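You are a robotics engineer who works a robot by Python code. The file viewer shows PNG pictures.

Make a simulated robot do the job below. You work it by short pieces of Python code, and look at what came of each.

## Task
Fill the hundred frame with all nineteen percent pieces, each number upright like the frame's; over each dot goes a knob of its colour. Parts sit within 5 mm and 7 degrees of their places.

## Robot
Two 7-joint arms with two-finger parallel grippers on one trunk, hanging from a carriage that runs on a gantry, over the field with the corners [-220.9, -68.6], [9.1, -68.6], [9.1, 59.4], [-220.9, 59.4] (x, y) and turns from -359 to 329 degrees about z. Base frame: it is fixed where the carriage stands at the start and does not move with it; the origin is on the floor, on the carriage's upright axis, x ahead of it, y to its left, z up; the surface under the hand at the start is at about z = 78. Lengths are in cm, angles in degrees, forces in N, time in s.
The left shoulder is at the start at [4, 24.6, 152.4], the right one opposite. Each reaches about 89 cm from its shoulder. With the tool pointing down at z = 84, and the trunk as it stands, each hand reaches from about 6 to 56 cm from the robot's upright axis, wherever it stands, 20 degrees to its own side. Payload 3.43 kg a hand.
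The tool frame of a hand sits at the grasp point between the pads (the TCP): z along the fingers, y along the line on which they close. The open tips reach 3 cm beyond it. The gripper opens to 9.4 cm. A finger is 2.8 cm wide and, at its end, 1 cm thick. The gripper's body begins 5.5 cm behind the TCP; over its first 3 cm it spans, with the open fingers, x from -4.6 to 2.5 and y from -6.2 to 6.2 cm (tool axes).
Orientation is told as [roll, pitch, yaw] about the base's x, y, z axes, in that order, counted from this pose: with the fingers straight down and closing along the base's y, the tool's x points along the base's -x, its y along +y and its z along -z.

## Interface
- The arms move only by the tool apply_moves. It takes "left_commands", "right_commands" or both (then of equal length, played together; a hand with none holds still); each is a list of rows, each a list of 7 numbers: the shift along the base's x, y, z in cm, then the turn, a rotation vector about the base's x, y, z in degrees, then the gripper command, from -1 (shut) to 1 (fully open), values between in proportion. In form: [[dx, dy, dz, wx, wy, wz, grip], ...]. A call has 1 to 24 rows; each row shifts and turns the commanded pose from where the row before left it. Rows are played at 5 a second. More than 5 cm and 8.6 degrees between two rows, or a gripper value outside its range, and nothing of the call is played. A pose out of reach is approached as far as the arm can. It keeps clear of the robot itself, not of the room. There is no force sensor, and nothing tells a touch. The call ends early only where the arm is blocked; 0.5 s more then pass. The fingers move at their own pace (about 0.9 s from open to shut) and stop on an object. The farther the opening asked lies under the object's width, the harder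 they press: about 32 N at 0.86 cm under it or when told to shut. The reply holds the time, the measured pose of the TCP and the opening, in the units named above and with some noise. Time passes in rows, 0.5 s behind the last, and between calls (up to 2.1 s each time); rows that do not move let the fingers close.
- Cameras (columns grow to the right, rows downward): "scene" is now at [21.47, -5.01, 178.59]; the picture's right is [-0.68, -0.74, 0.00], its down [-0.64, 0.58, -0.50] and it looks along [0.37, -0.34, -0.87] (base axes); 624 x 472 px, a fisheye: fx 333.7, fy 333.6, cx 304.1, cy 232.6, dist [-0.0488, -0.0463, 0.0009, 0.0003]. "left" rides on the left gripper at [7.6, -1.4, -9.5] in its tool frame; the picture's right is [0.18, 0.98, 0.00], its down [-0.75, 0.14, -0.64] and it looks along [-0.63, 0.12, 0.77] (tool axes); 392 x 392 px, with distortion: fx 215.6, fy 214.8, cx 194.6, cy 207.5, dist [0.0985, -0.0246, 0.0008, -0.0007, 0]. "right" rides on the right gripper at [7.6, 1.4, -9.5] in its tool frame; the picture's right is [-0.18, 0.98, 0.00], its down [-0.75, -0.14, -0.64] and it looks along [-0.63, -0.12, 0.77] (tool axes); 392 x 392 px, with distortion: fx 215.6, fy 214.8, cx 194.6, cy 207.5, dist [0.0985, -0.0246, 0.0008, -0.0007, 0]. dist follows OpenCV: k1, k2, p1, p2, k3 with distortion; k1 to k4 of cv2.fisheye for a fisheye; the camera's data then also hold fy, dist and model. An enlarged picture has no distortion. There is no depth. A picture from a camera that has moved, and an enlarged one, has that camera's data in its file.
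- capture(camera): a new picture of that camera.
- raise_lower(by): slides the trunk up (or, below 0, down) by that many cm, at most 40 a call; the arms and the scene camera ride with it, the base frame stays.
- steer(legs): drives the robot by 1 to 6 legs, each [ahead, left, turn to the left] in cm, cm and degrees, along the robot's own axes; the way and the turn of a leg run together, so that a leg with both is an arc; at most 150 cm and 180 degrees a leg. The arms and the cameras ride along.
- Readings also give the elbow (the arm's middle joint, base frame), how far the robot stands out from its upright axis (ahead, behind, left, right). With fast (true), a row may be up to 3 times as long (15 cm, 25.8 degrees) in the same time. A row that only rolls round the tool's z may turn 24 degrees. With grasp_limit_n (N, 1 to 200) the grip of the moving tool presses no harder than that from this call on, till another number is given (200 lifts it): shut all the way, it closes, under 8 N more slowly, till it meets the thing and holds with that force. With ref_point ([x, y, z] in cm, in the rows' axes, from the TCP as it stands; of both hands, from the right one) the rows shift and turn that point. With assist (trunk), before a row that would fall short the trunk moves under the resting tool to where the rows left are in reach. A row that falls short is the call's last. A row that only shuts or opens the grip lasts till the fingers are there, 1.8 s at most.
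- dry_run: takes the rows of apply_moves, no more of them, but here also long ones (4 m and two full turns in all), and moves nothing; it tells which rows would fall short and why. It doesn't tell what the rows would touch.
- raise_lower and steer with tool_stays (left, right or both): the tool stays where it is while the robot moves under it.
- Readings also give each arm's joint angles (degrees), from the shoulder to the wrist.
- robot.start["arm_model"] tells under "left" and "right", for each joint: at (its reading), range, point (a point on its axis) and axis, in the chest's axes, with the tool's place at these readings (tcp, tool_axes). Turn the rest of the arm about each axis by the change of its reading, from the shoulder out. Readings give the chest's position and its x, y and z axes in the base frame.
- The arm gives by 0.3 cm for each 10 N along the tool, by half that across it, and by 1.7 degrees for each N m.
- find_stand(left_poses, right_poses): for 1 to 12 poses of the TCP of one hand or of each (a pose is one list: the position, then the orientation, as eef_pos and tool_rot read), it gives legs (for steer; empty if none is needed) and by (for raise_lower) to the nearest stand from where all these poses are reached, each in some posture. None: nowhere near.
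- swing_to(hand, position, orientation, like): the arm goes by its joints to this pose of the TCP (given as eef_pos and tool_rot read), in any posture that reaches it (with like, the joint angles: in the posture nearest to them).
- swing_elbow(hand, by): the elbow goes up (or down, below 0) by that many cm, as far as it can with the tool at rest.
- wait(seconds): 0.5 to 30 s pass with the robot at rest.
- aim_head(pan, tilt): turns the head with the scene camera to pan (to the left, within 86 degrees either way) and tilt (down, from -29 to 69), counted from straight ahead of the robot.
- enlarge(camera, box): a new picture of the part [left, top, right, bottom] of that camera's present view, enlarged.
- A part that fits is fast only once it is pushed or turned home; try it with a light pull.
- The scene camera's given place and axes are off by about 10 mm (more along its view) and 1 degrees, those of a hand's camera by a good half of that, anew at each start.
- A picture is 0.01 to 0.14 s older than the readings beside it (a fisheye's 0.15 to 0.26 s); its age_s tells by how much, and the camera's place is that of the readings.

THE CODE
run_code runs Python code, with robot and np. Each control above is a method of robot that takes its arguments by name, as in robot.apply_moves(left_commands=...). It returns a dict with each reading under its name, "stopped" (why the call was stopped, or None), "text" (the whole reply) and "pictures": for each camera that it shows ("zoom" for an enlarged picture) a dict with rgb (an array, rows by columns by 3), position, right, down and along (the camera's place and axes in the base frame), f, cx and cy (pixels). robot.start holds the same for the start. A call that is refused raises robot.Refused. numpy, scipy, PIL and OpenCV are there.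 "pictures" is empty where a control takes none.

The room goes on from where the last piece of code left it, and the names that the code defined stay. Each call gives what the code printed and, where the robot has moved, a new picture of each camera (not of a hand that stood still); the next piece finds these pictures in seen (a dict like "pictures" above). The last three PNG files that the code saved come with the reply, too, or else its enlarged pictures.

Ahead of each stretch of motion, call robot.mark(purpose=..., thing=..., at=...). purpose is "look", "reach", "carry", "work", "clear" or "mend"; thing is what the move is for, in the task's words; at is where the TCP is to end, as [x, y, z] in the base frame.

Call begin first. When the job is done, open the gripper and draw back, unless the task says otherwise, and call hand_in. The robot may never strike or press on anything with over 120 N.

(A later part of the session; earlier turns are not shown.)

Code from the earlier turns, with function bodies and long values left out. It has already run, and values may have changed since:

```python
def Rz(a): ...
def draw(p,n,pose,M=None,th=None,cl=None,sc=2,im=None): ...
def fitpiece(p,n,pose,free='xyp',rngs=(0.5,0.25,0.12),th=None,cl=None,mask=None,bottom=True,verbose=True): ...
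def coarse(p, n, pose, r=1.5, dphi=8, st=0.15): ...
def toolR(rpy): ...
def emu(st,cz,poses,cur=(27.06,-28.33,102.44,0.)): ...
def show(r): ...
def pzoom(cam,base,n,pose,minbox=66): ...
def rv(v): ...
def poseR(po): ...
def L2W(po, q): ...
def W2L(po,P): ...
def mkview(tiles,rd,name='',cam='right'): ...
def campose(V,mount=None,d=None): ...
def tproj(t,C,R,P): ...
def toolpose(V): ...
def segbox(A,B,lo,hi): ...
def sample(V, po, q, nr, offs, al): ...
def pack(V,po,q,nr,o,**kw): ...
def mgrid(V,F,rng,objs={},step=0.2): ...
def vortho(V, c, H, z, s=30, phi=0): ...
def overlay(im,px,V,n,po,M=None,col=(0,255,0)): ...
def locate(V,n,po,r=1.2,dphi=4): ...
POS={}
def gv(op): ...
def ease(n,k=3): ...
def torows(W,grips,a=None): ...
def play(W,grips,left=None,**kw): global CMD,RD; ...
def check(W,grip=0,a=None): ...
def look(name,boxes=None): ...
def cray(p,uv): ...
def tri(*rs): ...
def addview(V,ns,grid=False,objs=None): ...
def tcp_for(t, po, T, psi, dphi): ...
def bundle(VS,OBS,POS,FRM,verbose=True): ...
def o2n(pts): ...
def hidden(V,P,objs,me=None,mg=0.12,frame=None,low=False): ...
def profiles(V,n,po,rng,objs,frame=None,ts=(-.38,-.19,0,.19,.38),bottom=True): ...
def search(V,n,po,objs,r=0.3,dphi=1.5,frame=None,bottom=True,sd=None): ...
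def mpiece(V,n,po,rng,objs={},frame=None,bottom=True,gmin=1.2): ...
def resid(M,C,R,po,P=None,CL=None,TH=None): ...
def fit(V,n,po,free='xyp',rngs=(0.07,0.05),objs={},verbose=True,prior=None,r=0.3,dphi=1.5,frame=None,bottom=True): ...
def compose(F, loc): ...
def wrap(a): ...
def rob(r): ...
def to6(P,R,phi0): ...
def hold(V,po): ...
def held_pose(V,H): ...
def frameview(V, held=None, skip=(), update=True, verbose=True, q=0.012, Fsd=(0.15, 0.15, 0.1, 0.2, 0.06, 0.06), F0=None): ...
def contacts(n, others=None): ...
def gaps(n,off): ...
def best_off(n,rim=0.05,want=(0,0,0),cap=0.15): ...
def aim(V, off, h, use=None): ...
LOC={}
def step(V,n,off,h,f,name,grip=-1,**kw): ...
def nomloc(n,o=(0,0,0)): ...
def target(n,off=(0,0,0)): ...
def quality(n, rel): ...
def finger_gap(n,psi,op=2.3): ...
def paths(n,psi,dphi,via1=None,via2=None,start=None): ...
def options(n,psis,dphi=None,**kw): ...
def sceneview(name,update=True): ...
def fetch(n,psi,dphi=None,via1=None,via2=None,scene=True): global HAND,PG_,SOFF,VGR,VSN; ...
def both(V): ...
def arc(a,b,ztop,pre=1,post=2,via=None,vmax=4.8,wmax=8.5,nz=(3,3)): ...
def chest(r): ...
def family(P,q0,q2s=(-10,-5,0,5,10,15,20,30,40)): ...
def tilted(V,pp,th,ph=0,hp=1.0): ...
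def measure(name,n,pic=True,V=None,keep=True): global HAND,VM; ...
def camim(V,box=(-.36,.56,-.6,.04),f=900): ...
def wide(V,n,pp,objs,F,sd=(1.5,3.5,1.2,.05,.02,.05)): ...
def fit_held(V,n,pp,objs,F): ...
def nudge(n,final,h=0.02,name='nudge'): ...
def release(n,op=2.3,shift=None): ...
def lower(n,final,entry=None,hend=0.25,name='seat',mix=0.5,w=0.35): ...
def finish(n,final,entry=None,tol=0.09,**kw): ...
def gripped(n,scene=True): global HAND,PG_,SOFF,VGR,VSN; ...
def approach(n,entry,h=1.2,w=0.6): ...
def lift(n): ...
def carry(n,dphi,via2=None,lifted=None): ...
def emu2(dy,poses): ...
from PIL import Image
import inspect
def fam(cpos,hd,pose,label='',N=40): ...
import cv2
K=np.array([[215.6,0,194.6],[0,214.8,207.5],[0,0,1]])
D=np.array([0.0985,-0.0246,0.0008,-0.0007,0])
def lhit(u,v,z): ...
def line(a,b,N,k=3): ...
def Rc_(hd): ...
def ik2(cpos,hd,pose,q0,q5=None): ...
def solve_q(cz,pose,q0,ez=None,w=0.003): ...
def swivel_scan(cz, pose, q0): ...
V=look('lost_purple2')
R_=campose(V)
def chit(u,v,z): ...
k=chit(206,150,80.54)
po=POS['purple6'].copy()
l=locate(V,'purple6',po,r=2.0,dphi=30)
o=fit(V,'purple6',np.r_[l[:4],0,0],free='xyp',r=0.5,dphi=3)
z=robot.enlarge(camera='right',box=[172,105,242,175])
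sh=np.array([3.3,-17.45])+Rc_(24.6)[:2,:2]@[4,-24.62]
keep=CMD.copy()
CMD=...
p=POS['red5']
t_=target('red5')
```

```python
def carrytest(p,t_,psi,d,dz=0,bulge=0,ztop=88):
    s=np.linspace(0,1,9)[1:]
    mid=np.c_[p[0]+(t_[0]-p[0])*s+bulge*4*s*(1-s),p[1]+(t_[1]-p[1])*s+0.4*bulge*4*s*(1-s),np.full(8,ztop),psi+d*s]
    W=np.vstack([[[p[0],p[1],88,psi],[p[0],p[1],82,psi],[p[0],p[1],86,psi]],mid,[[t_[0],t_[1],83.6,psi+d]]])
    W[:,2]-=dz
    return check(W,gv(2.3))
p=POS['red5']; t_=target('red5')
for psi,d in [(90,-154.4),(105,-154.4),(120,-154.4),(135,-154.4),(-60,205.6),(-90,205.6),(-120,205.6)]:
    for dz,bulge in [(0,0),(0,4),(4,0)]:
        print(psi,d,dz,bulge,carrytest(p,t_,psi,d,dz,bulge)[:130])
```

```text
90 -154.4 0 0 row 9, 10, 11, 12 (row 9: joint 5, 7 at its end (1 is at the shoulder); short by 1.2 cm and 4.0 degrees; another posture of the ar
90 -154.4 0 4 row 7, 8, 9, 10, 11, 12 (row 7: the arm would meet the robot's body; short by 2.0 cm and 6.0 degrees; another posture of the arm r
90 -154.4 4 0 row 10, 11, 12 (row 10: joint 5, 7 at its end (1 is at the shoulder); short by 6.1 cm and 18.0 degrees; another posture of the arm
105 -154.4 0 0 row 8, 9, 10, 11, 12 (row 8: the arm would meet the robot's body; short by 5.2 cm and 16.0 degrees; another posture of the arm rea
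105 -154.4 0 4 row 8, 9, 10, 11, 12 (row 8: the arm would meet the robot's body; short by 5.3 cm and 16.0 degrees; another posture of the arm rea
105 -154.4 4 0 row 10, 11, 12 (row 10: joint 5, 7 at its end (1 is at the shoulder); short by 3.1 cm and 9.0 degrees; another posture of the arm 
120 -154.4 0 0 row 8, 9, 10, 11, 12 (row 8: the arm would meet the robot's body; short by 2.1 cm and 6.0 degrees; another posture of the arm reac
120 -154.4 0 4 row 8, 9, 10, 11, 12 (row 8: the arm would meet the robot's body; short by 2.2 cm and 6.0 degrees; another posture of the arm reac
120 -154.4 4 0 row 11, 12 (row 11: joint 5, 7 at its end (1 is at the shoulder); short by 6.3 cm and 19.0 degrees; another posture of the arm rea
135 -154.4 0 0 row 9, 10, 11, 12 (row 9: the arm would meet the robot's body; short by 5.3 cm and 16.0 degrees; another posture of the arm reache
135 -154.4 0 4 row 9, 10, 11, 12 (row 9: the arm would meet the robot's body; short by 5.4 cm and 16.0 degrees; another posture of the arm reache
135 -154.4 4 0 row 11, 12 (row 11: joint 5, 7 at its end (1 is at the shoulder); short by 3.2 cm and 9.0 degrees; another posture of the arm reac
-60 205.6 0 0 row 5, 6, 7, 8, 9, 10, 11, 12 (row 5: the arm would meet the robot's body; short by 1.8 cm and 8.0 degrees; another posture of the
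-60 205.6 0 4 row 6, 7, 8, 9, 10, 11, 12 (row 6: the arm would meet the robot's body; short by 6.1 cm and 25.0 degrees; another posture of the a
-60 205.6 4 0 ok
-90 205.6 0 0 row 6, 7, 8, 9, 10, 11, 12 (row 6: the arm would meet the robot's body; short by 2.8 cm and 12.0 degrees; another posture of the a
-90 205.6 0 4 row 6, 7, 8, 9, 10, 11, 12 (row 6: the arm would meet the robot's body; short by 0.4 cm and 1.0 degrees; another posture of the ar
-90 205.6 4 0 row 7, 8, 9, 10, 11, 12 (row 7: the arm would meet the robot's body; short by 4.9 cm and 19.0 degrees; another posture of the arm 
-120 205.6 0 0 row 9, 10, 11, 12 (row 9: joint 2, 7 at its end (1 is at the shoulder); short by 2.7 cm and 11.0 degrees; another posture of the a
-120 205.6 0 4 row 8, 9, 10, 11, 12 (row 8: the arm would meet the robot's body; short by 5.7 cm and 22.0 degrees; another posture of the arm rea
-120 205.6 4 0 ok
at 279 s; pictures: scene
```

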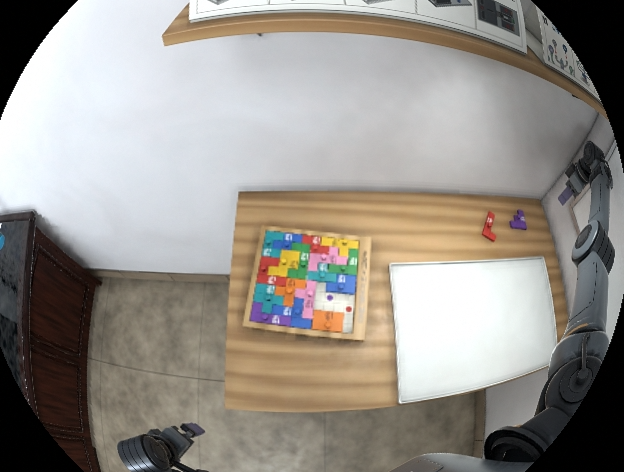

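```python
for psi,d in [(140,-154.4),(148,-154.4),(156,-154.4),(-45,205.6),(-60,205.6),(-75,205.6)]:
    for dz in [3,5,6.5]:
        print(psi,d,dz,carrytest(p,t_,psi,d,dz,0)[:130])
```

```text
140 -154.4 3 row 9, 10, 11, 12 (row 9: the arm would meet the robot's body; short by 2.2 cm and 6.0 degrees; another posture of the arm reaches
140 -154.4 5 row 11 (row 11: joint 5, 7 at its end (1 is at the shoulder); short by 1.8 cm and 5.0 degrees; another posture of the arm reaches 
140 -154.4 6.5 ok
148 -154.4 3 row 9, 10, 11, 12 (row 9: the arm would meet the robot's body; short by 0.9 cm and 3.0 degrees; another posture of the arm reaches
148 -154.4 5 ok
148 -154.4 6.5 ok
156 -154.4 3 row 10, 11, 12 (row 10: the arm would meet the robot's body; short by 6.5 cm and 19.0 degrees; another posture of the arm reaches 
156 -154.4 5 ok
156 -154.4 6.5 ok
-45 205.6 3 ok
-45 205.6 5 ok
-45 205.6 6.5 ok
-60 205.6 3 ok
-60 205.6 5 ok
-60 205.6 6.5 ok
-75 205.6 3 ok
-75 205.6 5 ok
-75 205.6 6.5 ok
at 279 s; pictures: scene
```

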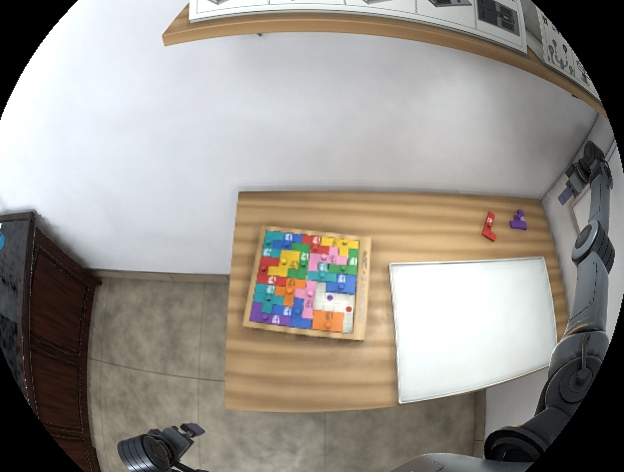

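```python
n='red5'; p=POS[n]
goal=np.array([p[0],p[1],81.88,150.])
robot.mark(purpose='reach',thing='red 5% piece',at=[float(x) for x in goal[:3]])
RD=robot.raise_lower(by=5.5); show(RD); CMD[2]+=5.5
a=CMD.copy(); top=np.r_[goal[:2],85.6,150.]
W=line(a,top,16,k=2)
tt=np.clip((np.arange(16)+1)/12,0,1); e_=1-(1-tt)**2
W[:,:2]=a[:2]+(top[:2]-a[:2])*e_[:,None]
W=np.vstack([W,top+(goal-top)*np.array([0.35,0.7,0.92,1,1,1])[:,None]])
print(np.abs(np.diff(np.vstack([a,W]),axis=0)).max(0))
g=[gv(3.1)]*18+[gv(2.6),gv(2.3),gv(2.3),-1]
c=check(W,gv(2.3)); print(c)
if c=='ok':
    play(W,g,grasp_limit_n=16)
    print(RD['right_opening'])
    op=RD['right_opening']
    if 1.05<op<1.5: RD['right_opening']=min(op,1.3)
    gripped(n,scene=False)
```

```text
None t 280.1 R [65.9, -85.06, 107.72] [0.0, 0.1, 30.1] open 0.0 q [38.0, 61.7, 50.8, 25.3, -34.1, -93.9, -43.8] el [39.34, -61.97, 127.86] chest [3.24, -17.5, 137.37]
[0.3816206  2.84290222 1.48       8.        ]
ok
None t 285.3 R [68.63, -67.2, 82.03] [0.0, 0.1, 149.9] open 1.27 q [33.4, 43.5, 29.1, 12.9, -29.1, -61.2, -148.7] el [41.01, -54.02, 119.33] chest [3.38, -17.37, 137.43]
   cmd [ 68.53 -67.12  81.88 150.  ] err [ 0.1  -0.08  0.15 -0.1 ]
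1.27
red5     n= 35 [  68.59   -67.33    78.719 -122.829    0.       0.   ] med 0.0012 inl 0.97 sd [0.006 0.004 0.01  0.049]
in hand [0.046 0.033 3.364] moved [ 0.06 -0.21 -0.02  0.27] inl 0.97 n 35
at 285 s; pictures: scene, right, left, g.png
```

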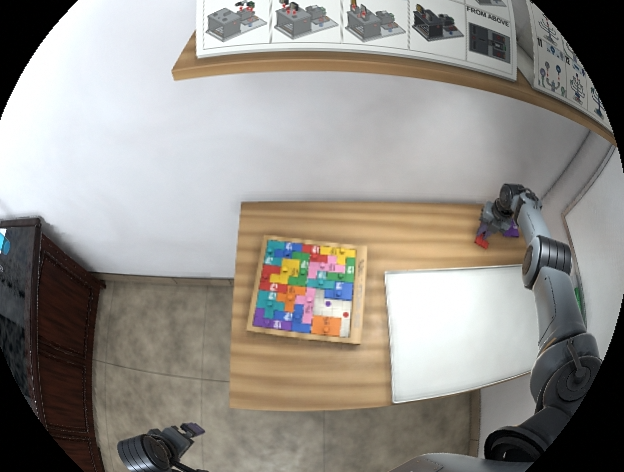

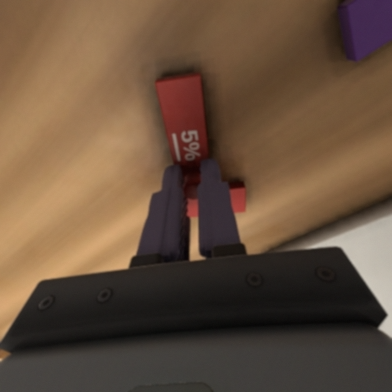

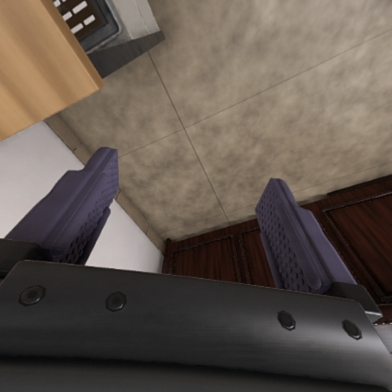

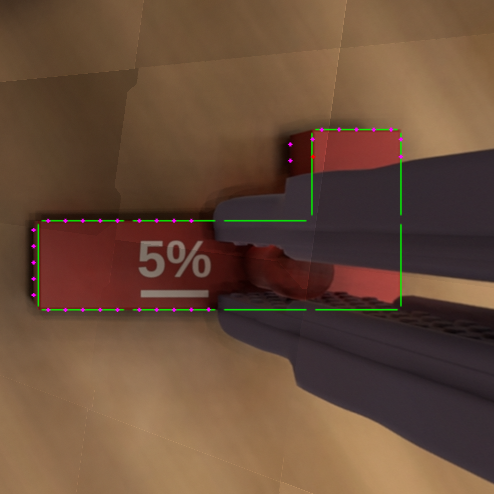

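```python
def zz(box=[140,60,260,220]): return robot.enlarge(camera='right',box=box)['pictures']['zoom']['rgb']
bx=[120,60,280,220]
z0=zz(bx)
t_=target(n)
robot.mark(purpose='carry',thing='red 5% piece',at=[float(t_[0]),float(t_[1]),83.7])
lift(n)
z1=zz(bx)
Image.fromarray(np.hstack([z0,z1,(0.5*z0+0.5*z1).astype(np.uint8)])).save('cmp.png')
```

```text
None t 286.9 R [68.44, -67.09, 85.17] [0.0, 0.1, 149.9] open 1.27 q [27.5, 44.7, 29.8, 24.3, -47.8, -65.1, -129.8] el [39.58, -55.08, 118.52] chest [3.35, -17.34, 137.43]
   cmd [ 68.53 -67.12  85.38 150.  ] err [-0.09  0.03 -0.21 -0.1 ]
at 287 s; pictures: scene, right, cmp.png
```

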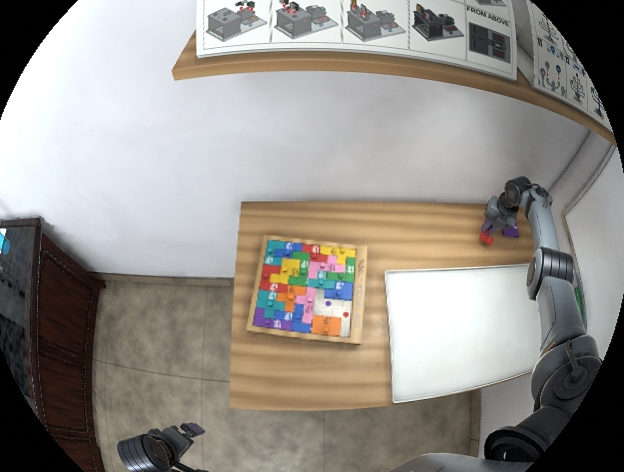

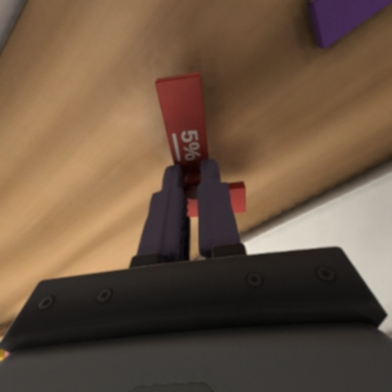

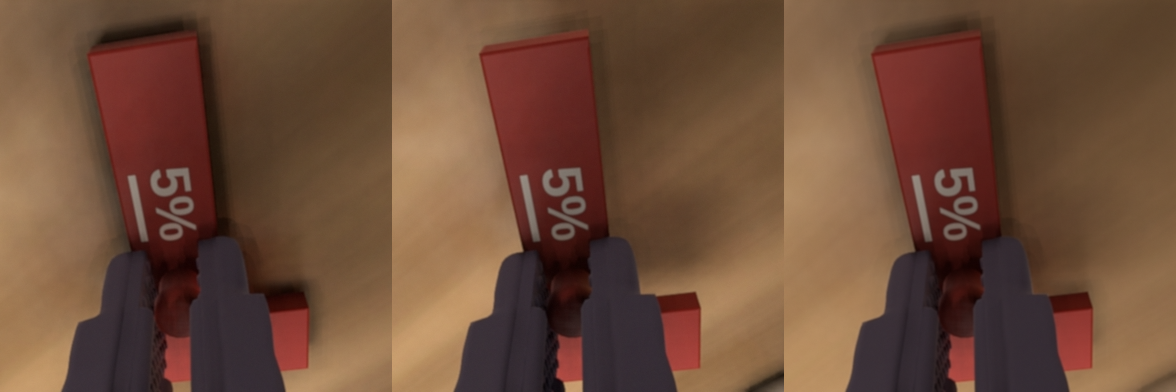

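```python
carry(n,-154.6,lifted=True)
```

```text
None t 292.3 R [45.77, -21.84, 84.89] [0.1, 0.3, -4.9] open 1.27 q [-10.7, 2.5, -8.2, 106.5, 11.1, -95.8, 26.9] el [14.57, -40.36, 103.59] chest [3.31, -17.44, 137.27]
   cmd [ 45.82 -21.71  85.1   -4.57] err [-0.05 -0.13 -0.21 -0.33]
frame [ 0.017 -0.025  0.021  0.043 -0.04   0.015] sd [0.011 0.009 0.013 0.057] | grid 19/1.00; yellow6 8/1.00 [-1.19  0.28 -0.  ]; blue6 29/0.69 [-0.36 -0.06  0.15]; orange5 19/1.00 [-0.48 -0.6   0.  ]; green6 9/1.00 [-1.79 -0.27  0.12]; pink5 69/0.99 [ 0.15 -0.54 -0.09]; orange6 50/1.00 [ 0.95 -0.23  0.08]; teal4 34/0.71 [-2.03  0.32  0.91]; pink6 5/0.80 [-1.86 -0.11  0.38]; green5 5/0.20 [0.22 0.5  0.02]; blue5 11/1.00 [-0.67  1.56  0.15]
   moved in the hand (about tool x,y,z; shift) [ 0.17 -0.2  -0.01  0.02  0.    0.02] score 0.631 vs 0.624
red5 rigid (dr,dc,h mm; deg) [ 3.94 -0.63 14.49 -0.07] seen [ 3.97 -0.65 14.33 -0.05] n 35 inl 1.00 th 0.3 tilt [-0.12 -0.12] corners 14.2..14.4 gaps {'rim': -3.71, 'blue5': 2.73, 'orange6': 3.53}
   arm off its command (mm) [ 2.58 -1.48 -0.02]
best offset [0.46 0.01 0.15] {'rim': -0.33, 'blue5': 2.19, 'orange6': 0.17}
at 292 s; pictures: scene, right, o.png
```

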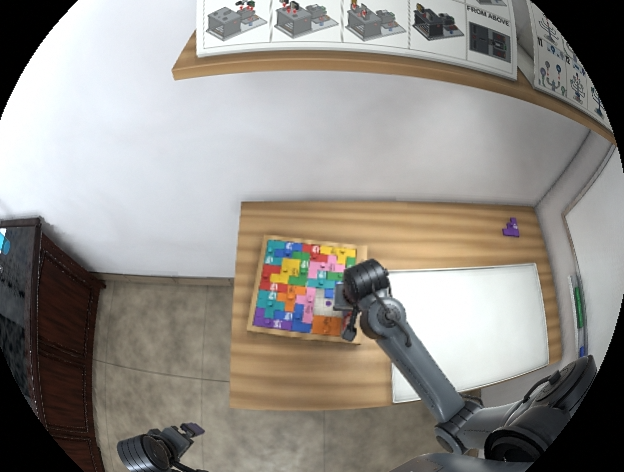

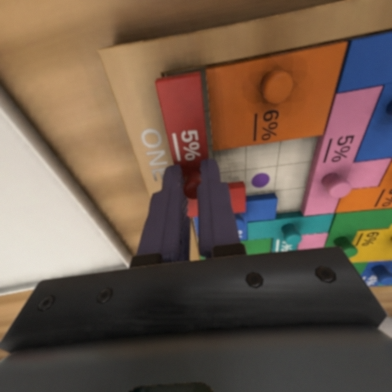

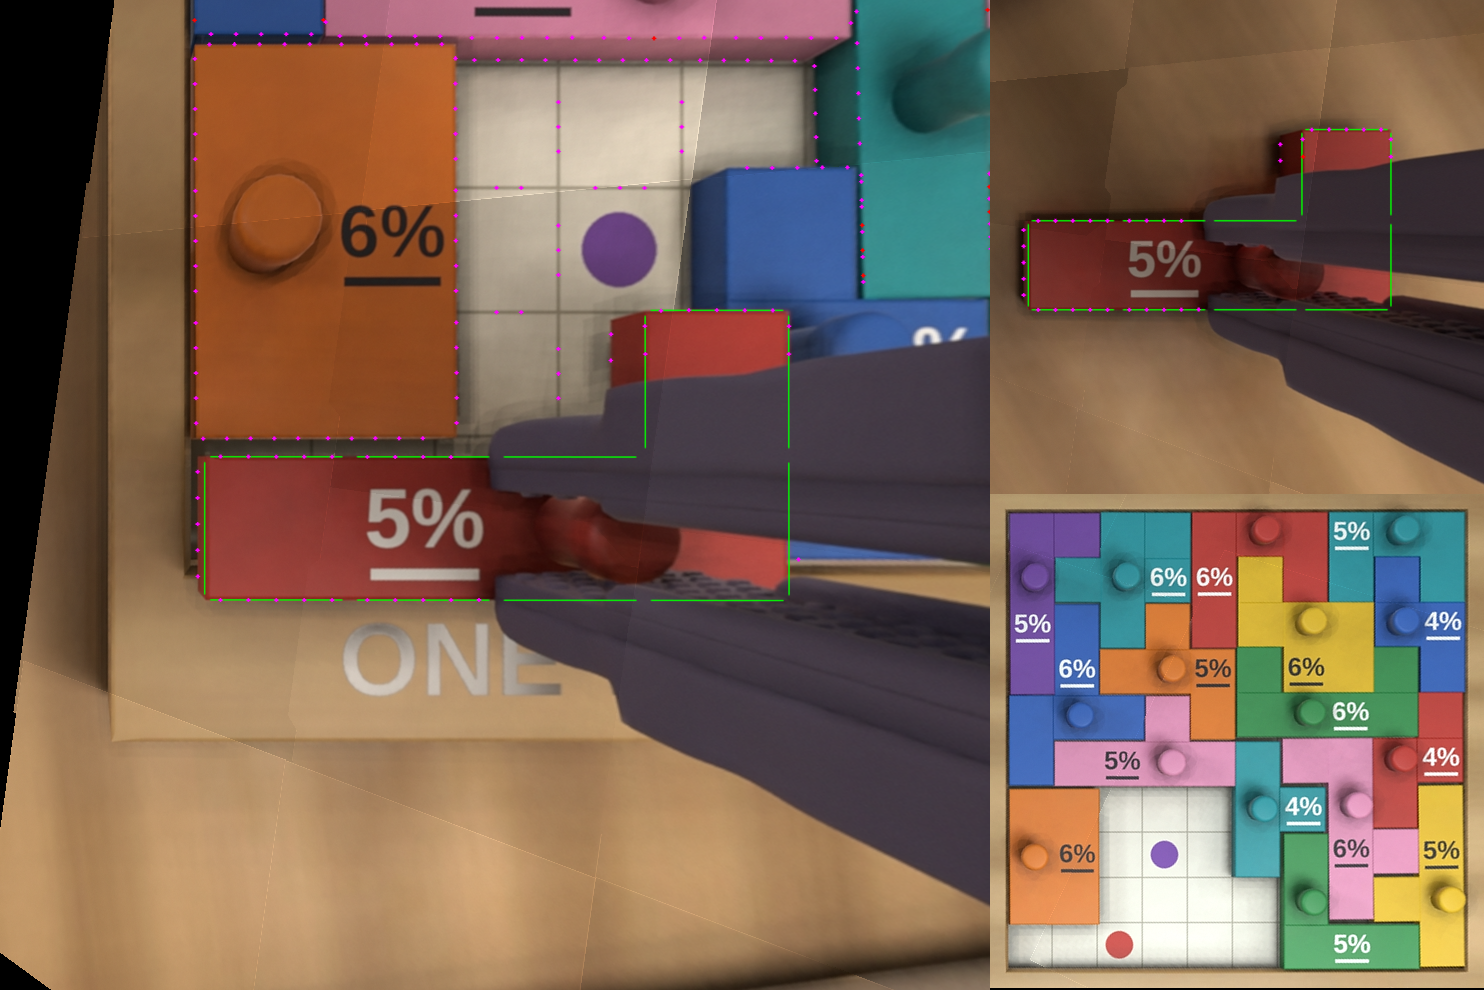

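```python
approach(n,np.array([0.06,0.05,0.0]),w=0.85)
```

```text
None t 292.9 R [45.89, -21.63, 84.72] [0.1, 0.3, -4.9] open 1.27 q [-10.2, 2.4, -8.5, 105.8, 11.1, -95.5, 27.1] el [14.75, -40.21, 103.48] chest [3.33, -17.44, 137.27]
   cmd [ 45.97 -21.45  84.88  -4.52] err [-0.08 -0.18 -0.16 -0.38]
frame [ 0.121  0.003 -0.074  0.05  -0.022 -0.006] sd [0.012 0.008 0.013 0.057] | grid 19/1.00; yellow6 9/1.00 [-1.11  0.23 -0.02]; blue6 30/0.97 [-0.28 -0.18  0.  ]; orange5 19/1.00 [-0.4  -0.62 -0.02]; green6 13/1.00 [-1.73 -0.24  0.12]; pink5 69/1.00 [ 0.19 -0.57 -0.1 ]; orange6 40/1.00 [ 1.   -0.3   0.14]; teal4 30/0.87 [-2.13  0.31  1.07]; pink6 5/0.80 [-1.84 -0.07  0.37]; green5 5/0.40 [0.28 0.45 0.07]; blue5 10/1.00 [-0.67  1.59  0.17]
   moved in the hand (about tool x,y,z; shift) [ 0.23 -0.27 -0.02  0.02  0.    0.02] score 0.585 vs 0.576
red5 rigid (dr,dc,h mm; deg) [ 0.31  1.07 12.48 -0.08] seen [ 0.36  1.06 12.29 -0.03] n 35 inl 1.00 th 0.4 tilt [-0.14 -0.33] corners 11.9..12.5 gaps {'rim': -0.09, 'blue5': 1.03, 'orange6': -0.06}
   arm off its command (mm) [ 1.79 -1.02  0.15]
   miss [-0.24  0.56 -0.03]
at 293 s; pictures: scene, right, o.png
```

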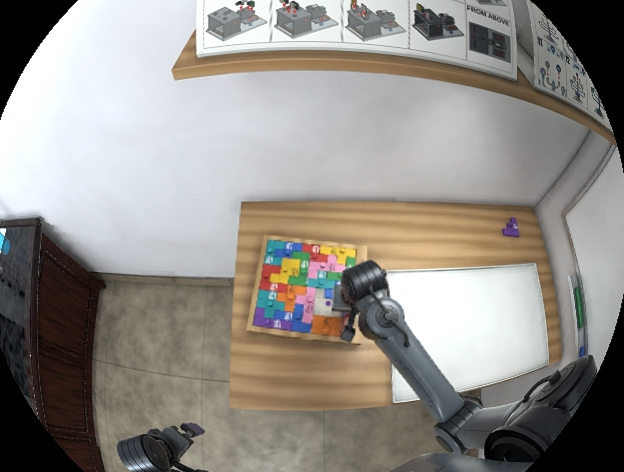

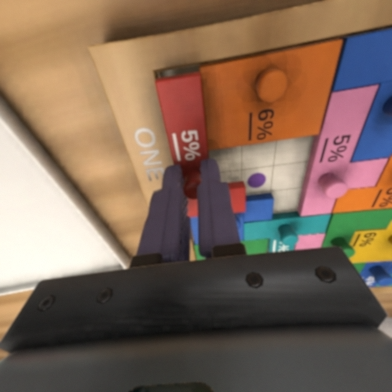

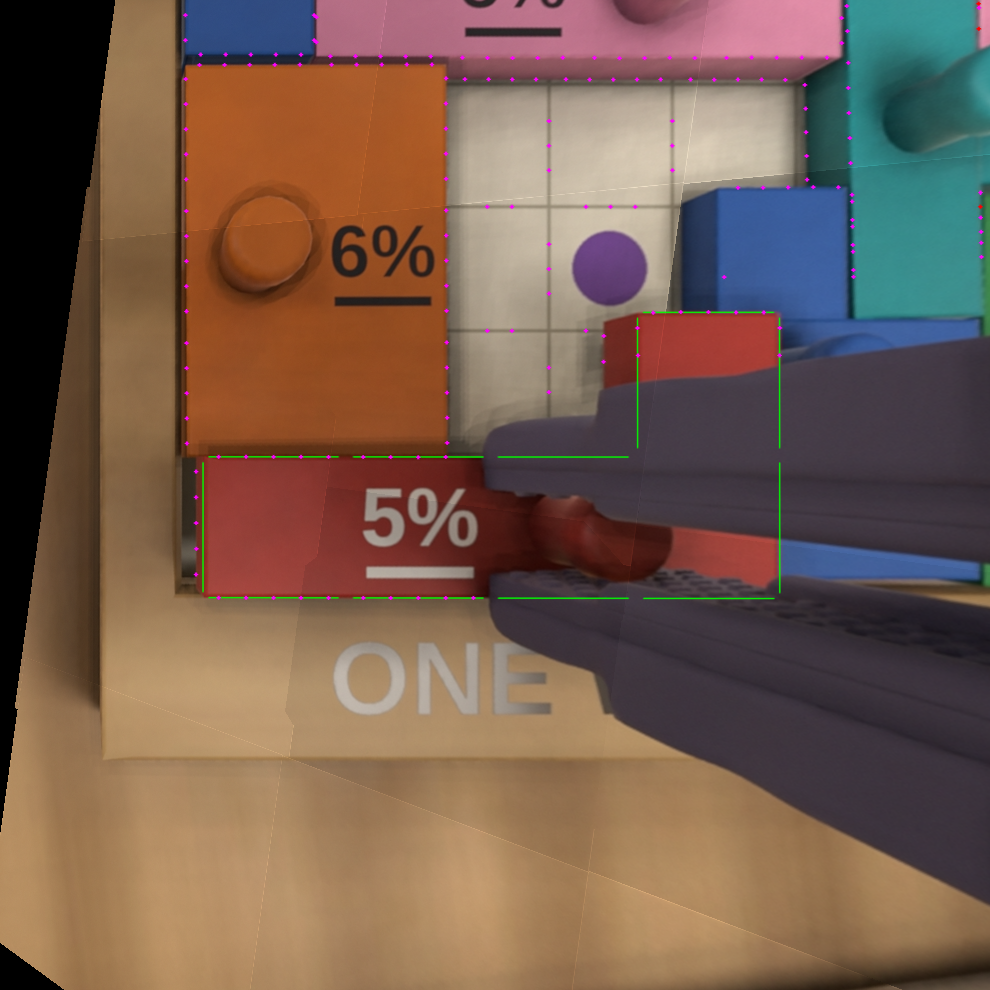

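```python
finish(n,np.array([0.03,0.08,0.0]),np.array([0.04,0.08,0.0]),w=0.9,hend=0.2)
```

```text
None t 294.4 R [45.94, -21.57, 83.73] [0.1, 0.2, -4.8] open 1.27 q [-10.2, 2.0, -8.1, 104.1, 11.1, -93.9, 26.8] el [14.78, -40.41, 103.63] chest [3.33, -17.44, 137.27]
   cmd [ 45.94 -21.46  83.85  -4.49] err [-0.   -0.11 -0.12 -0.31]
frame [ 0.043 -0.074  0.097 -0.018 -0.007 -0.002] sd [0.014 0.009 0.016 0.072] | grid 16/1.00; blue6 27/0.93 [-0.3  -0.2  -0.01]; orange5 15/1.00 [-0.42 -0.61 -0.03]; green6 4/1.00 [-1.75 -0.27  0.16]; pink5 66/1.00 [ 0.23 -0.56 -0.16]; orange6 40/1.00 [ 0.97 -0.32  0.11]; teal4 22/0.77 [-2.1   0.27  1.05]; blue5 11/0.45 [-0.62  1.44  0.22]
red5 rigid (dr,dc,h mm; deg) [ 0.56  1.25  2.58 -0.09] seen [ 0.58  1.19  2.56 -0.05] n 35 inl 0.97 th 0 tilt [0.02 0.24] corners 2.4..2.8 gaps {'rim': -0.32, 'blue5': 0.89, 'orange6': 0.14}
   arm off its command (mm) [ 1.79 -0.52  0.54]
   miss [ 0.28  0.39  0.56 -0.05]
None t 295.0 R [45.8, -21.63, 83.46] [0.1, 0.1, -4.8] open 1.27 q [-10.4, 2.0, -8.2, 103.9, 11.1, -93.4, 26.8] el [14.69, -40.12, 103.48] chest [3.32, -17.44, 137.27]
   cmd [ 45.94 -21.46  83.59  -4.49] err [-0.14 -0.17 -0.13 -0.31]
None t 295.7 R [45.8, -21.64, 83.45] [0.1, 0.1, -4.8] open 2.25 q [-10.4, 2.0, -8.2, 103.9, 11.1, -93.4, 26.8] el [14.69, -40.12, 103.48] chest [3.32, -17.44, 137.27]
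   cmd [ 45.94 -21.46  83.59  -4.49] err [-0.14 -0.18 -0.14 -0.31]
at 296 s; pictures: scene, right, o.png
```

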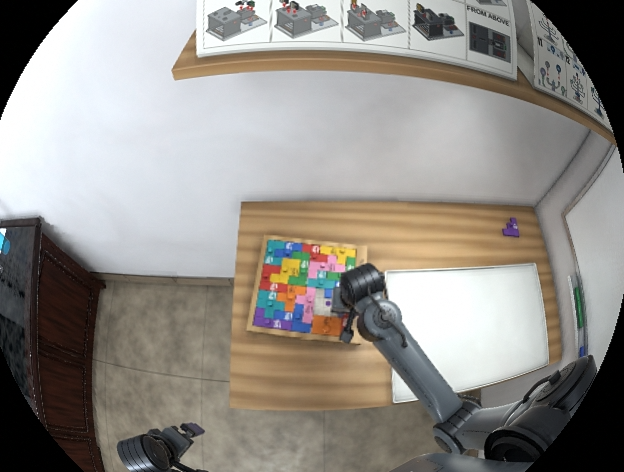

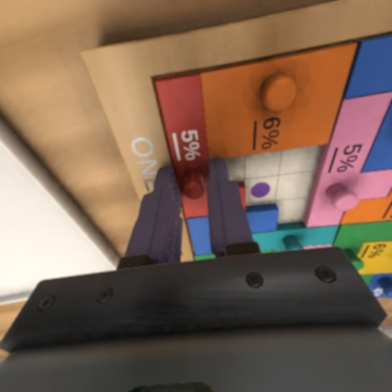

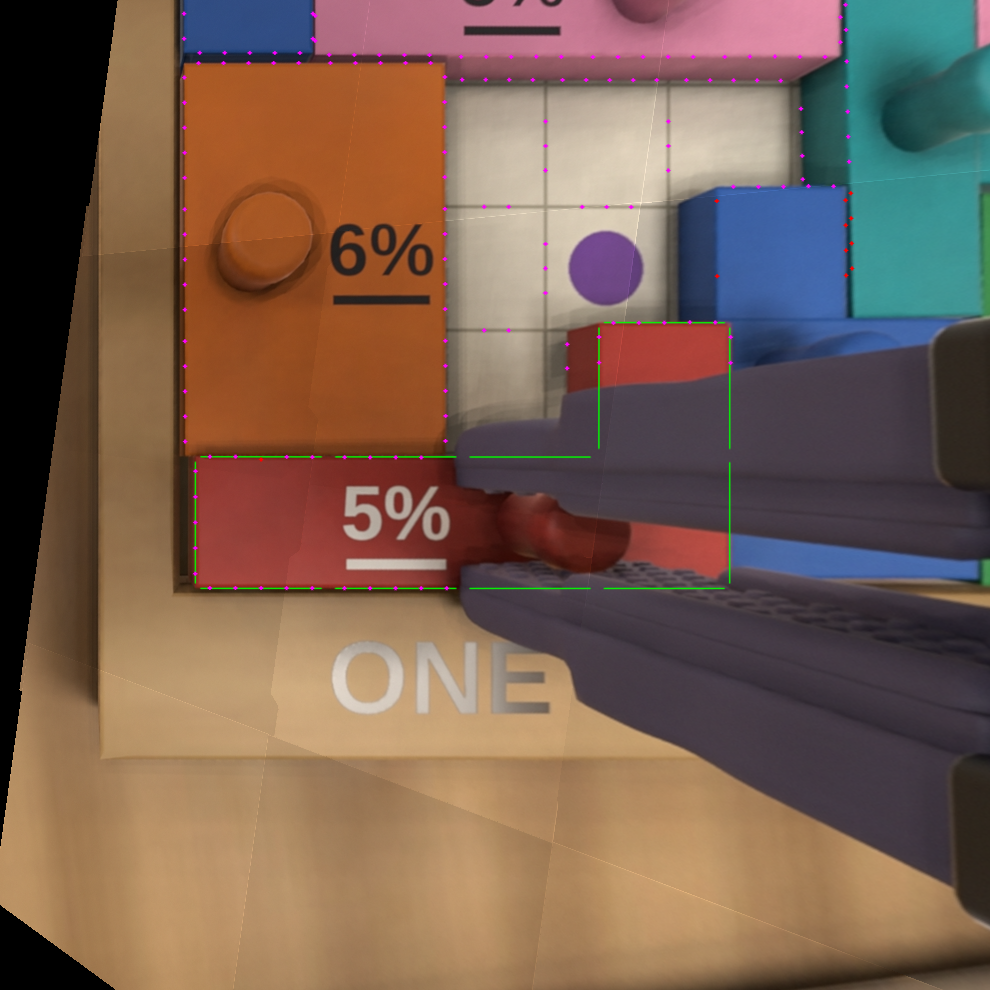

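```python
Cp,Cr=R_
for uv in [(218,196),(325,226),(165,180)]:
    x=cv2.undistortPoints(np.array([[uv]],float),K,D)[0,0]; d=Cr@np.r_[x,1]; print('table back edge',np.round(Cp+d*(77.75-Cp[2])/d[2],2))
print(LOC.get('red5'),CMD)
a=CMD.copy(); b=np.array([63.3,-79.0,101.0,78.])
up=np.array([a+[0,0,z,0] for z in (0.7,2.0,3.6)])
Wm=line(up[-1],b,16,k=2); tt=(np.arange(16)+1)/16; Wm[:,2]=up[-1][2]+(b[2]-up[-1][2])*(0.12*np.minimum(1,tt*6)+0.88*(3*tt**2-2*tt**3))
W=np.vstack([up,Wm]); print(np.abs(np.diff(np.vstack([a,W]),axis=0)).max(0))
c=check(W,gv(2.3)); print(c)
if c=='ok':
    robot.mark(purpose='mend',thing='purple 6% piece',at=[71.7,-81.1,81.9])
    play(W,[gv(2.3)]*3+[gv(3.1)]*16)
    RD=robot.steer(legs=[[5.12,-1.79,0]]); print(RD['text'])
    CMD=np.r_[RD['right_eef_pos'],RD['right_tool_rot'][2]]
```

```text
table back edge [ 80.74 -74.95  77.75]
table back edge [ 80.61 -50.3   77.75]
table back edge [ 80.6  -85.68  77.75]
[ 0.05816119  0.11873006 -0.05007158] [ 45.94043047 -21.46324503  83.5941738   -4.49238543]
[1.15730464 3.83578366 1.6        5.49949236]
row 7, 8, 9, 10, 11, 12, 13, 14, 15, 16, 17, 18, 19 (row 7: the arm would meet the robot's body; short by 4.0 cm and 5.0 degrees; another posture of the arm reaches the last pose; with assist the robot looks for a place from which the rows are in reach)
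at 296 s; pictures: scene
```

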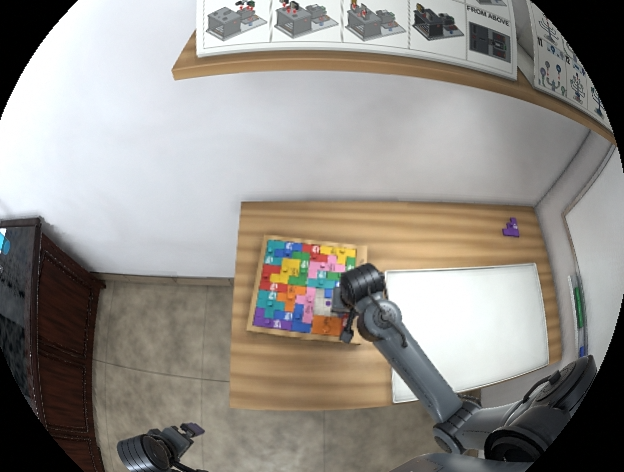

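```python
ok=False
for t0,bul in [(0.55,0),(0.55,3),(0.65,3),(0.65,5)]:
    up=np.array([a+[0,0,z,0] for z in (0.7,2.0,3.5)])
    Wm=line(up[-1],b,17,k=2); s_=(Wm[:,1]-up[-1][1])/(b[1]-up[-1][1]); Wm[:,0]+=bul*4*s_*(1-s_)
    tt=np.clip(((np.arange(17)+1)/17-t0)/(1-t0),0,1); Wm[:,2]=87.3+(b[2]-87.3)*(3*tt**2-2*tt**3)
    W=np.vstack([up,Wm]); d_=np.diff(np.vstack([a,W]),axis=0); mx=np.linalg.norm(d_[:,:3],axis=1).max()
    c=check(W,gv(2.3)); print(t0,bul,round(mx,2),c[:150])
    if c=='ok' and mx<5: ok=True; break
if ok:
    robot.mark(purpose='mend',thing='purple 6% piece',at=[71.7,-81.1,81.9])
    play(W,[gv(2.3)]*3+[gv(3.1)]*17)
    RD=robot.steer(legs=[[5.12,-1.79,0]]); print(RD['text'])
    CMD=np.r_[RD['right_eef_pos'],RD['right_tool_rot'][2]]
```

```text
0.55 0 4.6 ok
None t 300.2 R [63.1, -79.72, 101.06] [0.1, 0.3, 77.9] open 3.06 q [22.9, 41.7, 65.7, 54.2, -31.1, -102.0, -94.7] el [37.02, -56.32, 116.31] chest [3.33, -17.44, 137.27]
   cmd [ 63.3 -79.  101.   78. ] err [-0.2  -0.72  0.06 -0.1 ]
clock: 300.2
left_eef_pos: [11.88, 14.18, 96.43]
left_tool_rot: [0.0, 0.1, 54.7]
left_opening: 9.42
left_joint angles: [-37.1, 17.0, -10.9, 143.8, 25.8, -105.4, 24.1]
left_elbow: [-22.84, 7.93, 109.63]
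right_eef_pos: [63.1, -79.72, 101.06]
right_tool_rot: [0.1, 0.3, 77.9]
right_opening: 3.06
right_joint angles: [22.9, 41.7, 65.7, 54.2, -31.1, -102.0, -94.7]
right_elbow: [37.02, -56.32, 116.31]
right joints allow a turn about the tool's z of: [100.0, -120.0]
trunk travel left (down, up): [-52.8, 25.3]
robot x, y, heading: [3.81, -17.19, 24.8]
stands out: [34.1, 20.8, 40.7, 89.2]
chest position: [3.33, -17.44, 137.27]
chest axes: [[0.9094, 0.416, 0.0], [-0.416, 0.9094, 0.0], [-0.0001, 0.0, 1.0]]
head pan, tilt: [-25.1, 62.1]
Traceback (most recent call last):
  File "code140", line 11, in <module>
    play(W,[gv(2.3)]*3+[gv(3.1)]*17)
    ~~~~^^^^^^^^^^^^^^^^^^^^^^^^^^^^
RuntimeError: move did not end as planned
at 300 s; pictures: scene, right
```

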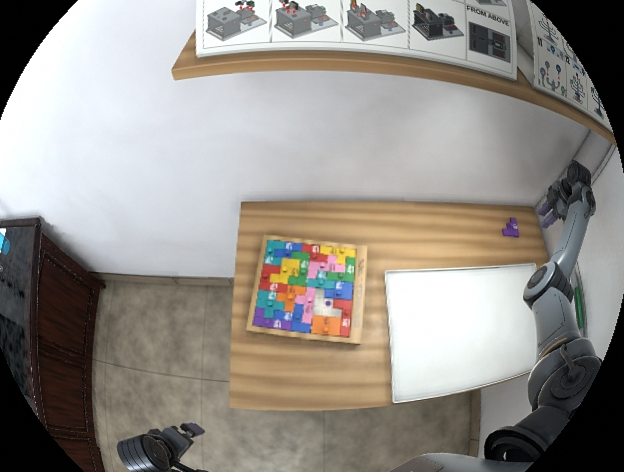

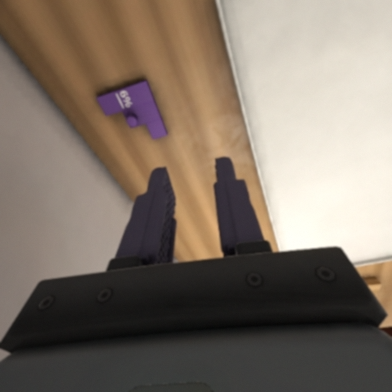

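```python
RD=robot.steer(legs=[[5.12,-1.79,0]]); print(RD['text'])
CMD=np.r_[RD['right_eef_pos'],RD['right_tool_rot'][2]]
```

```text
clock: 301.4
left_eef_pos: [17.32, 14.7, 96.37]
left_tool_rot: [0.0, 0.1, 54.7]
left_opening: 9.42
left_joint angles: [-37.1, 17.1, -10.9, 143.8, 25.7, -105.4, 24.2]
left_elbow: [-17.26, 8.33, 109.35]
right_eef_pos: [68.67, -79.15, 100.98]
right_tool_rot: [0.1, 0.4, 77.8]
right_opening: 3.06
right_joint angles: [22.8, 41.5, 65.7, 54.4, -31.1, -102.0, -94.6]
right_elbow: [42.36, -55.78, 116.33]
trunk travel left (down, up): [-52.7, 25.4]
robot x, y, heading: [8.66, -16.77, 24.5]
stands out: [34.1, 20.7, 40.7, 89.2]
chest position: [8.73, -16.91, 137.48]
chest axes: [[0.9094, 0.4159, 0.0003], [-0.4159, 0.9094, -0.0002], [-0.0004, 0.0001, 1.0]]
head pan, tilt: [-25.1, 62.1]
at 301 s; pictures: scene, right, left
```

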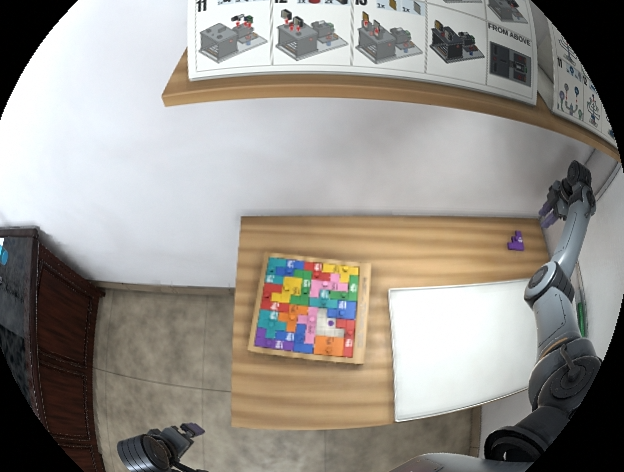

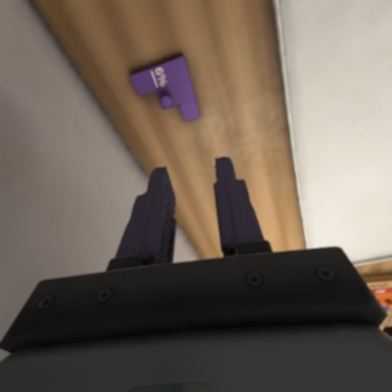

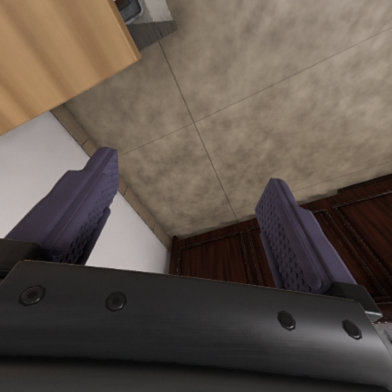

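```python
RD=robot.raise_lower(by=-14); show(RD); print(RD['left_eef_pos'])
CMD=np.r_[RD['right_eef_pos'],RD['right_tool_rot'][2]]
n='purple6'
V=look('pre_purple3')
o=fit(V,n,POS[n].copy(),free='xyp',r=0.8,dphi=3); o2=fit(V,n,o[0].copy(),free='xyzp',r=0.2,dphi=1)
T=toolpose(V)[0]; print('tool',T,'CMD',CMD)
p=o[0].copy(); t_=target(n)
W=np.array([[p[0],p[1],85.3,78],[p[0],p[1],81.85,78],[p[0],p[1],82.8,78],[66.5,-70,82.8,66]])
print(check(W,gv(2.3)))
```

```text
None t 303.7 R [68.66, -79.15, 87.07] [0.1, 0.4, 77.8] open 3.06 q [22.7, 41.5, 65.8, 54.4, -31.3, -102.0, -94.5] el [42.27, -55.93, 102.38] chest [8.94, -16.92, 123.45]
[17.41, 14.74, 82.61]
purple6  n= 53 [ 71.675 -81.327  78.741 174.101   0.      0.   ] med 0.0069 inl 1.00 sd [0.003 0.003 0.059]
purple6  n= 53 [ 71.664 -81.335  78.779 174.123   0.      0.   ] med 0.0035 inl 1.00 sd [0.004 0.003 0.011 0.051]
tool [ 68.62076031 -79.28528307  87.20157263] CMD [ 68.66 -79.15  87.07  77.8 ]
ok
at 304 s; pictures: scene, right, left, 1666_zoom.png, 1667_zoom.png, 1668_zoom.png
```

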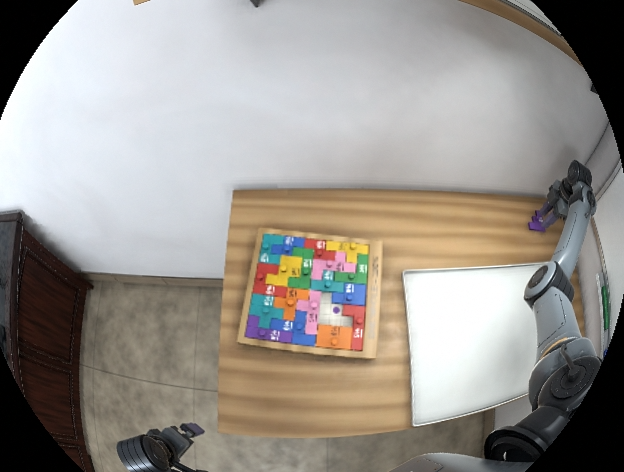

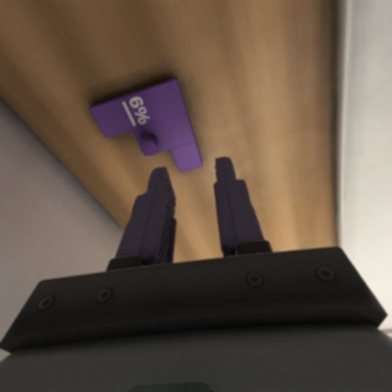

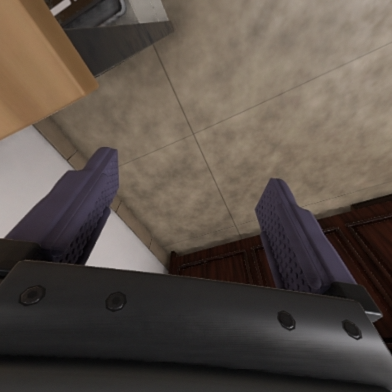

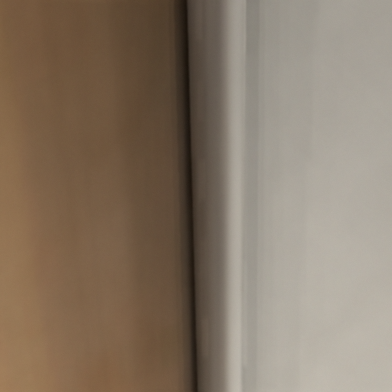

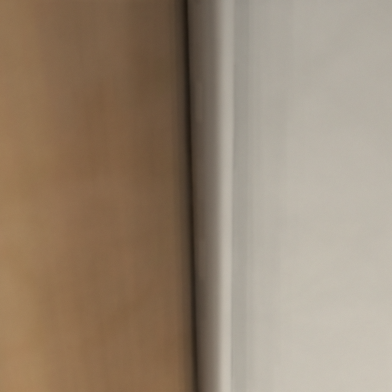

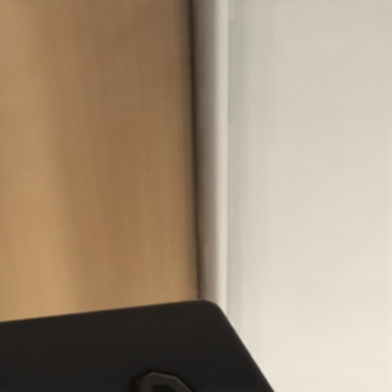

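```python
POS[n][:4]=p[:4]
CMD[2]=87.0
goal=np.r_[p[:2]+0.6*(CMD[:2]-T[:2]),81.86,78.]
top=np.r_[goal[:2],85.0,78.]
W=np.vstack([CMD+(top-CMD)*np.array([0.3,0.7,0.93,1])[:,None], top+(goal-top)*np.array([0.3,0.68,0.92,1,1,1])[:,None]])
g=[gv(3.1)]*6+[gv(2.6),gv(2.3),gv(2.3),-1]
c=check(W,gv(2.3)); print(c)
if c=='ok':
    play(W,g,grasp_limit_n=16)
    op=RD['right_opening']; print(op)
    if 1.05<op<1.5: RD['right_opening']=min(op,1.3)
    gripped(n,scene=False)
```

```text
ok
None t 306.5 R [71.67, -81.24, 81.97] [-0.2, 0.2, 78.1] open 1.28 q [29.9, 53.2, 50.8, 24.2, -21.3, -82.2, -100.0] el [44.57, -58.81, 108.69] chest [8.98, -16.94, 123.44]
   cmd [ 71.7  -81.25  81.86  78.  ] err [-0.03  0.01  0.11  0.1 ]
1.28
purple6  n= 53 [ 71.699 -81.188  78.893 174.037   0.      0.   ] med 0.0053 inl 1.00 sd [0.003 0.005 0.009 0.052]
in hand [-0.099  0.03   3.354] moved [ 0.02  0.14  0.15 -0.06] inl 0.96 n 55
at 307 s; pictures: scene, right, g.png
```

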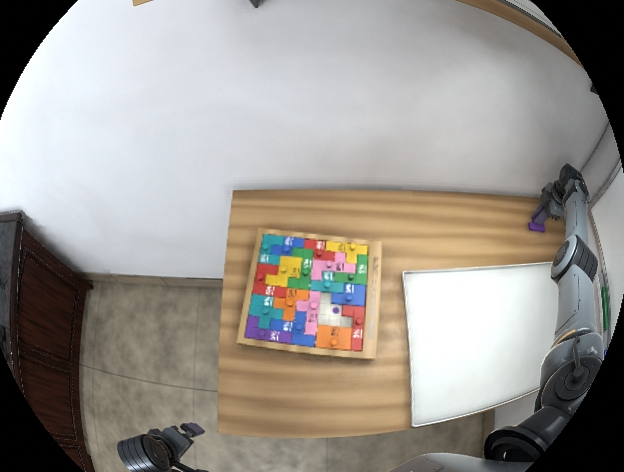

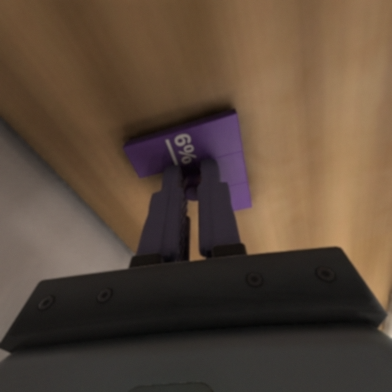

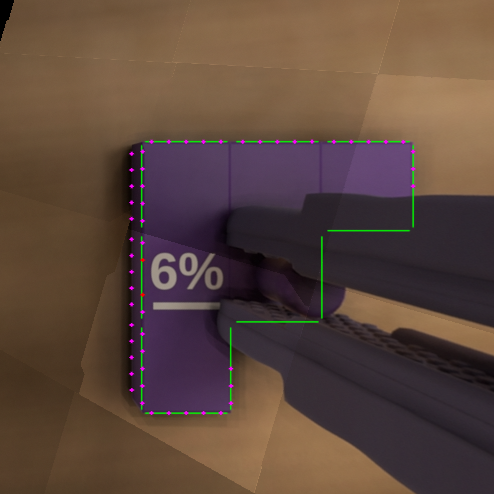

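```python
bx=[115,80,275,240]; z0=zz(bx)
robot.mark(purpose='carry',thing='purple 6% piece',at=[48.7,-17.1,83.7])
a=CMD.copy()
up=np.array([a+[0,0,z,0] for z in (0.3,0.8,1.25)])
b=np.array([67.0,-68.5,83.3,64.])
W=np.vstack([up,line(up[-1],b,7,k=3)])
c=check(W,-1); print(c)
if c=='ok':
    play(W,-1)
    z1=zz(bx)
    Image.fromarray(np.hstack([z0,z1,(0.5*z0+0.5*z1).astype(np.uint8)])).save('cmp.png')
    def carry2(dz,bul,ztop=87.6):
        s=np.linspace(0,1,9)[1:]
        mid=np.c_[CMD[0]+(t_[0]-CMD[0])*s+bul*4*s*(1-s),CMD[1]+(t_[1]-CMD[1])*s+0.4*bul*4*s*(1-s),np.full(8,ztop),CMD[3]+(-13.5-CMD[3])*s]
        W=np.vstack([[CMD],[np.r_[CMD[:2],86.5,CMD[3]]],mid,[[t_[0],t_[1],83.6,-13.5]]]); W[:,2]-=dz
        return check(W,-1)
    for dz in [12,14,16,18,20]:
        print(dz,carry2(dz,0)[:140])
```

```text
ok
None t 309.0 R [66.8, -68.46, 83.32] [0.0, 0.2, 64.0] open 1.28 q [19.2, 22.7, 65.2, 77.3, -29.7, -107.8, -77.9] el [39.36, -47.23, 95.54] chest [8.94, -16.92, 123.44]
   cmd [ 67.  -68.5  83.3  64. ] err [-0.2   0.04  0.02  0.  ]
12 row 7, 8, 9, 10, 11 (row 7: the arm would meet the robot's body; short by 3.2 cm and 5.0 degrees; another posture of the arm reaches the las
14 row 8, 9, 10, 11 (row 8: the arm would meet the robot's body; short by 6.9 cm and 10.0 degrees; another posture of the arm reaches the last 
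16 ok
18 ok
20 ok
at 309 s; pictures: scene, right, cmp.png
```

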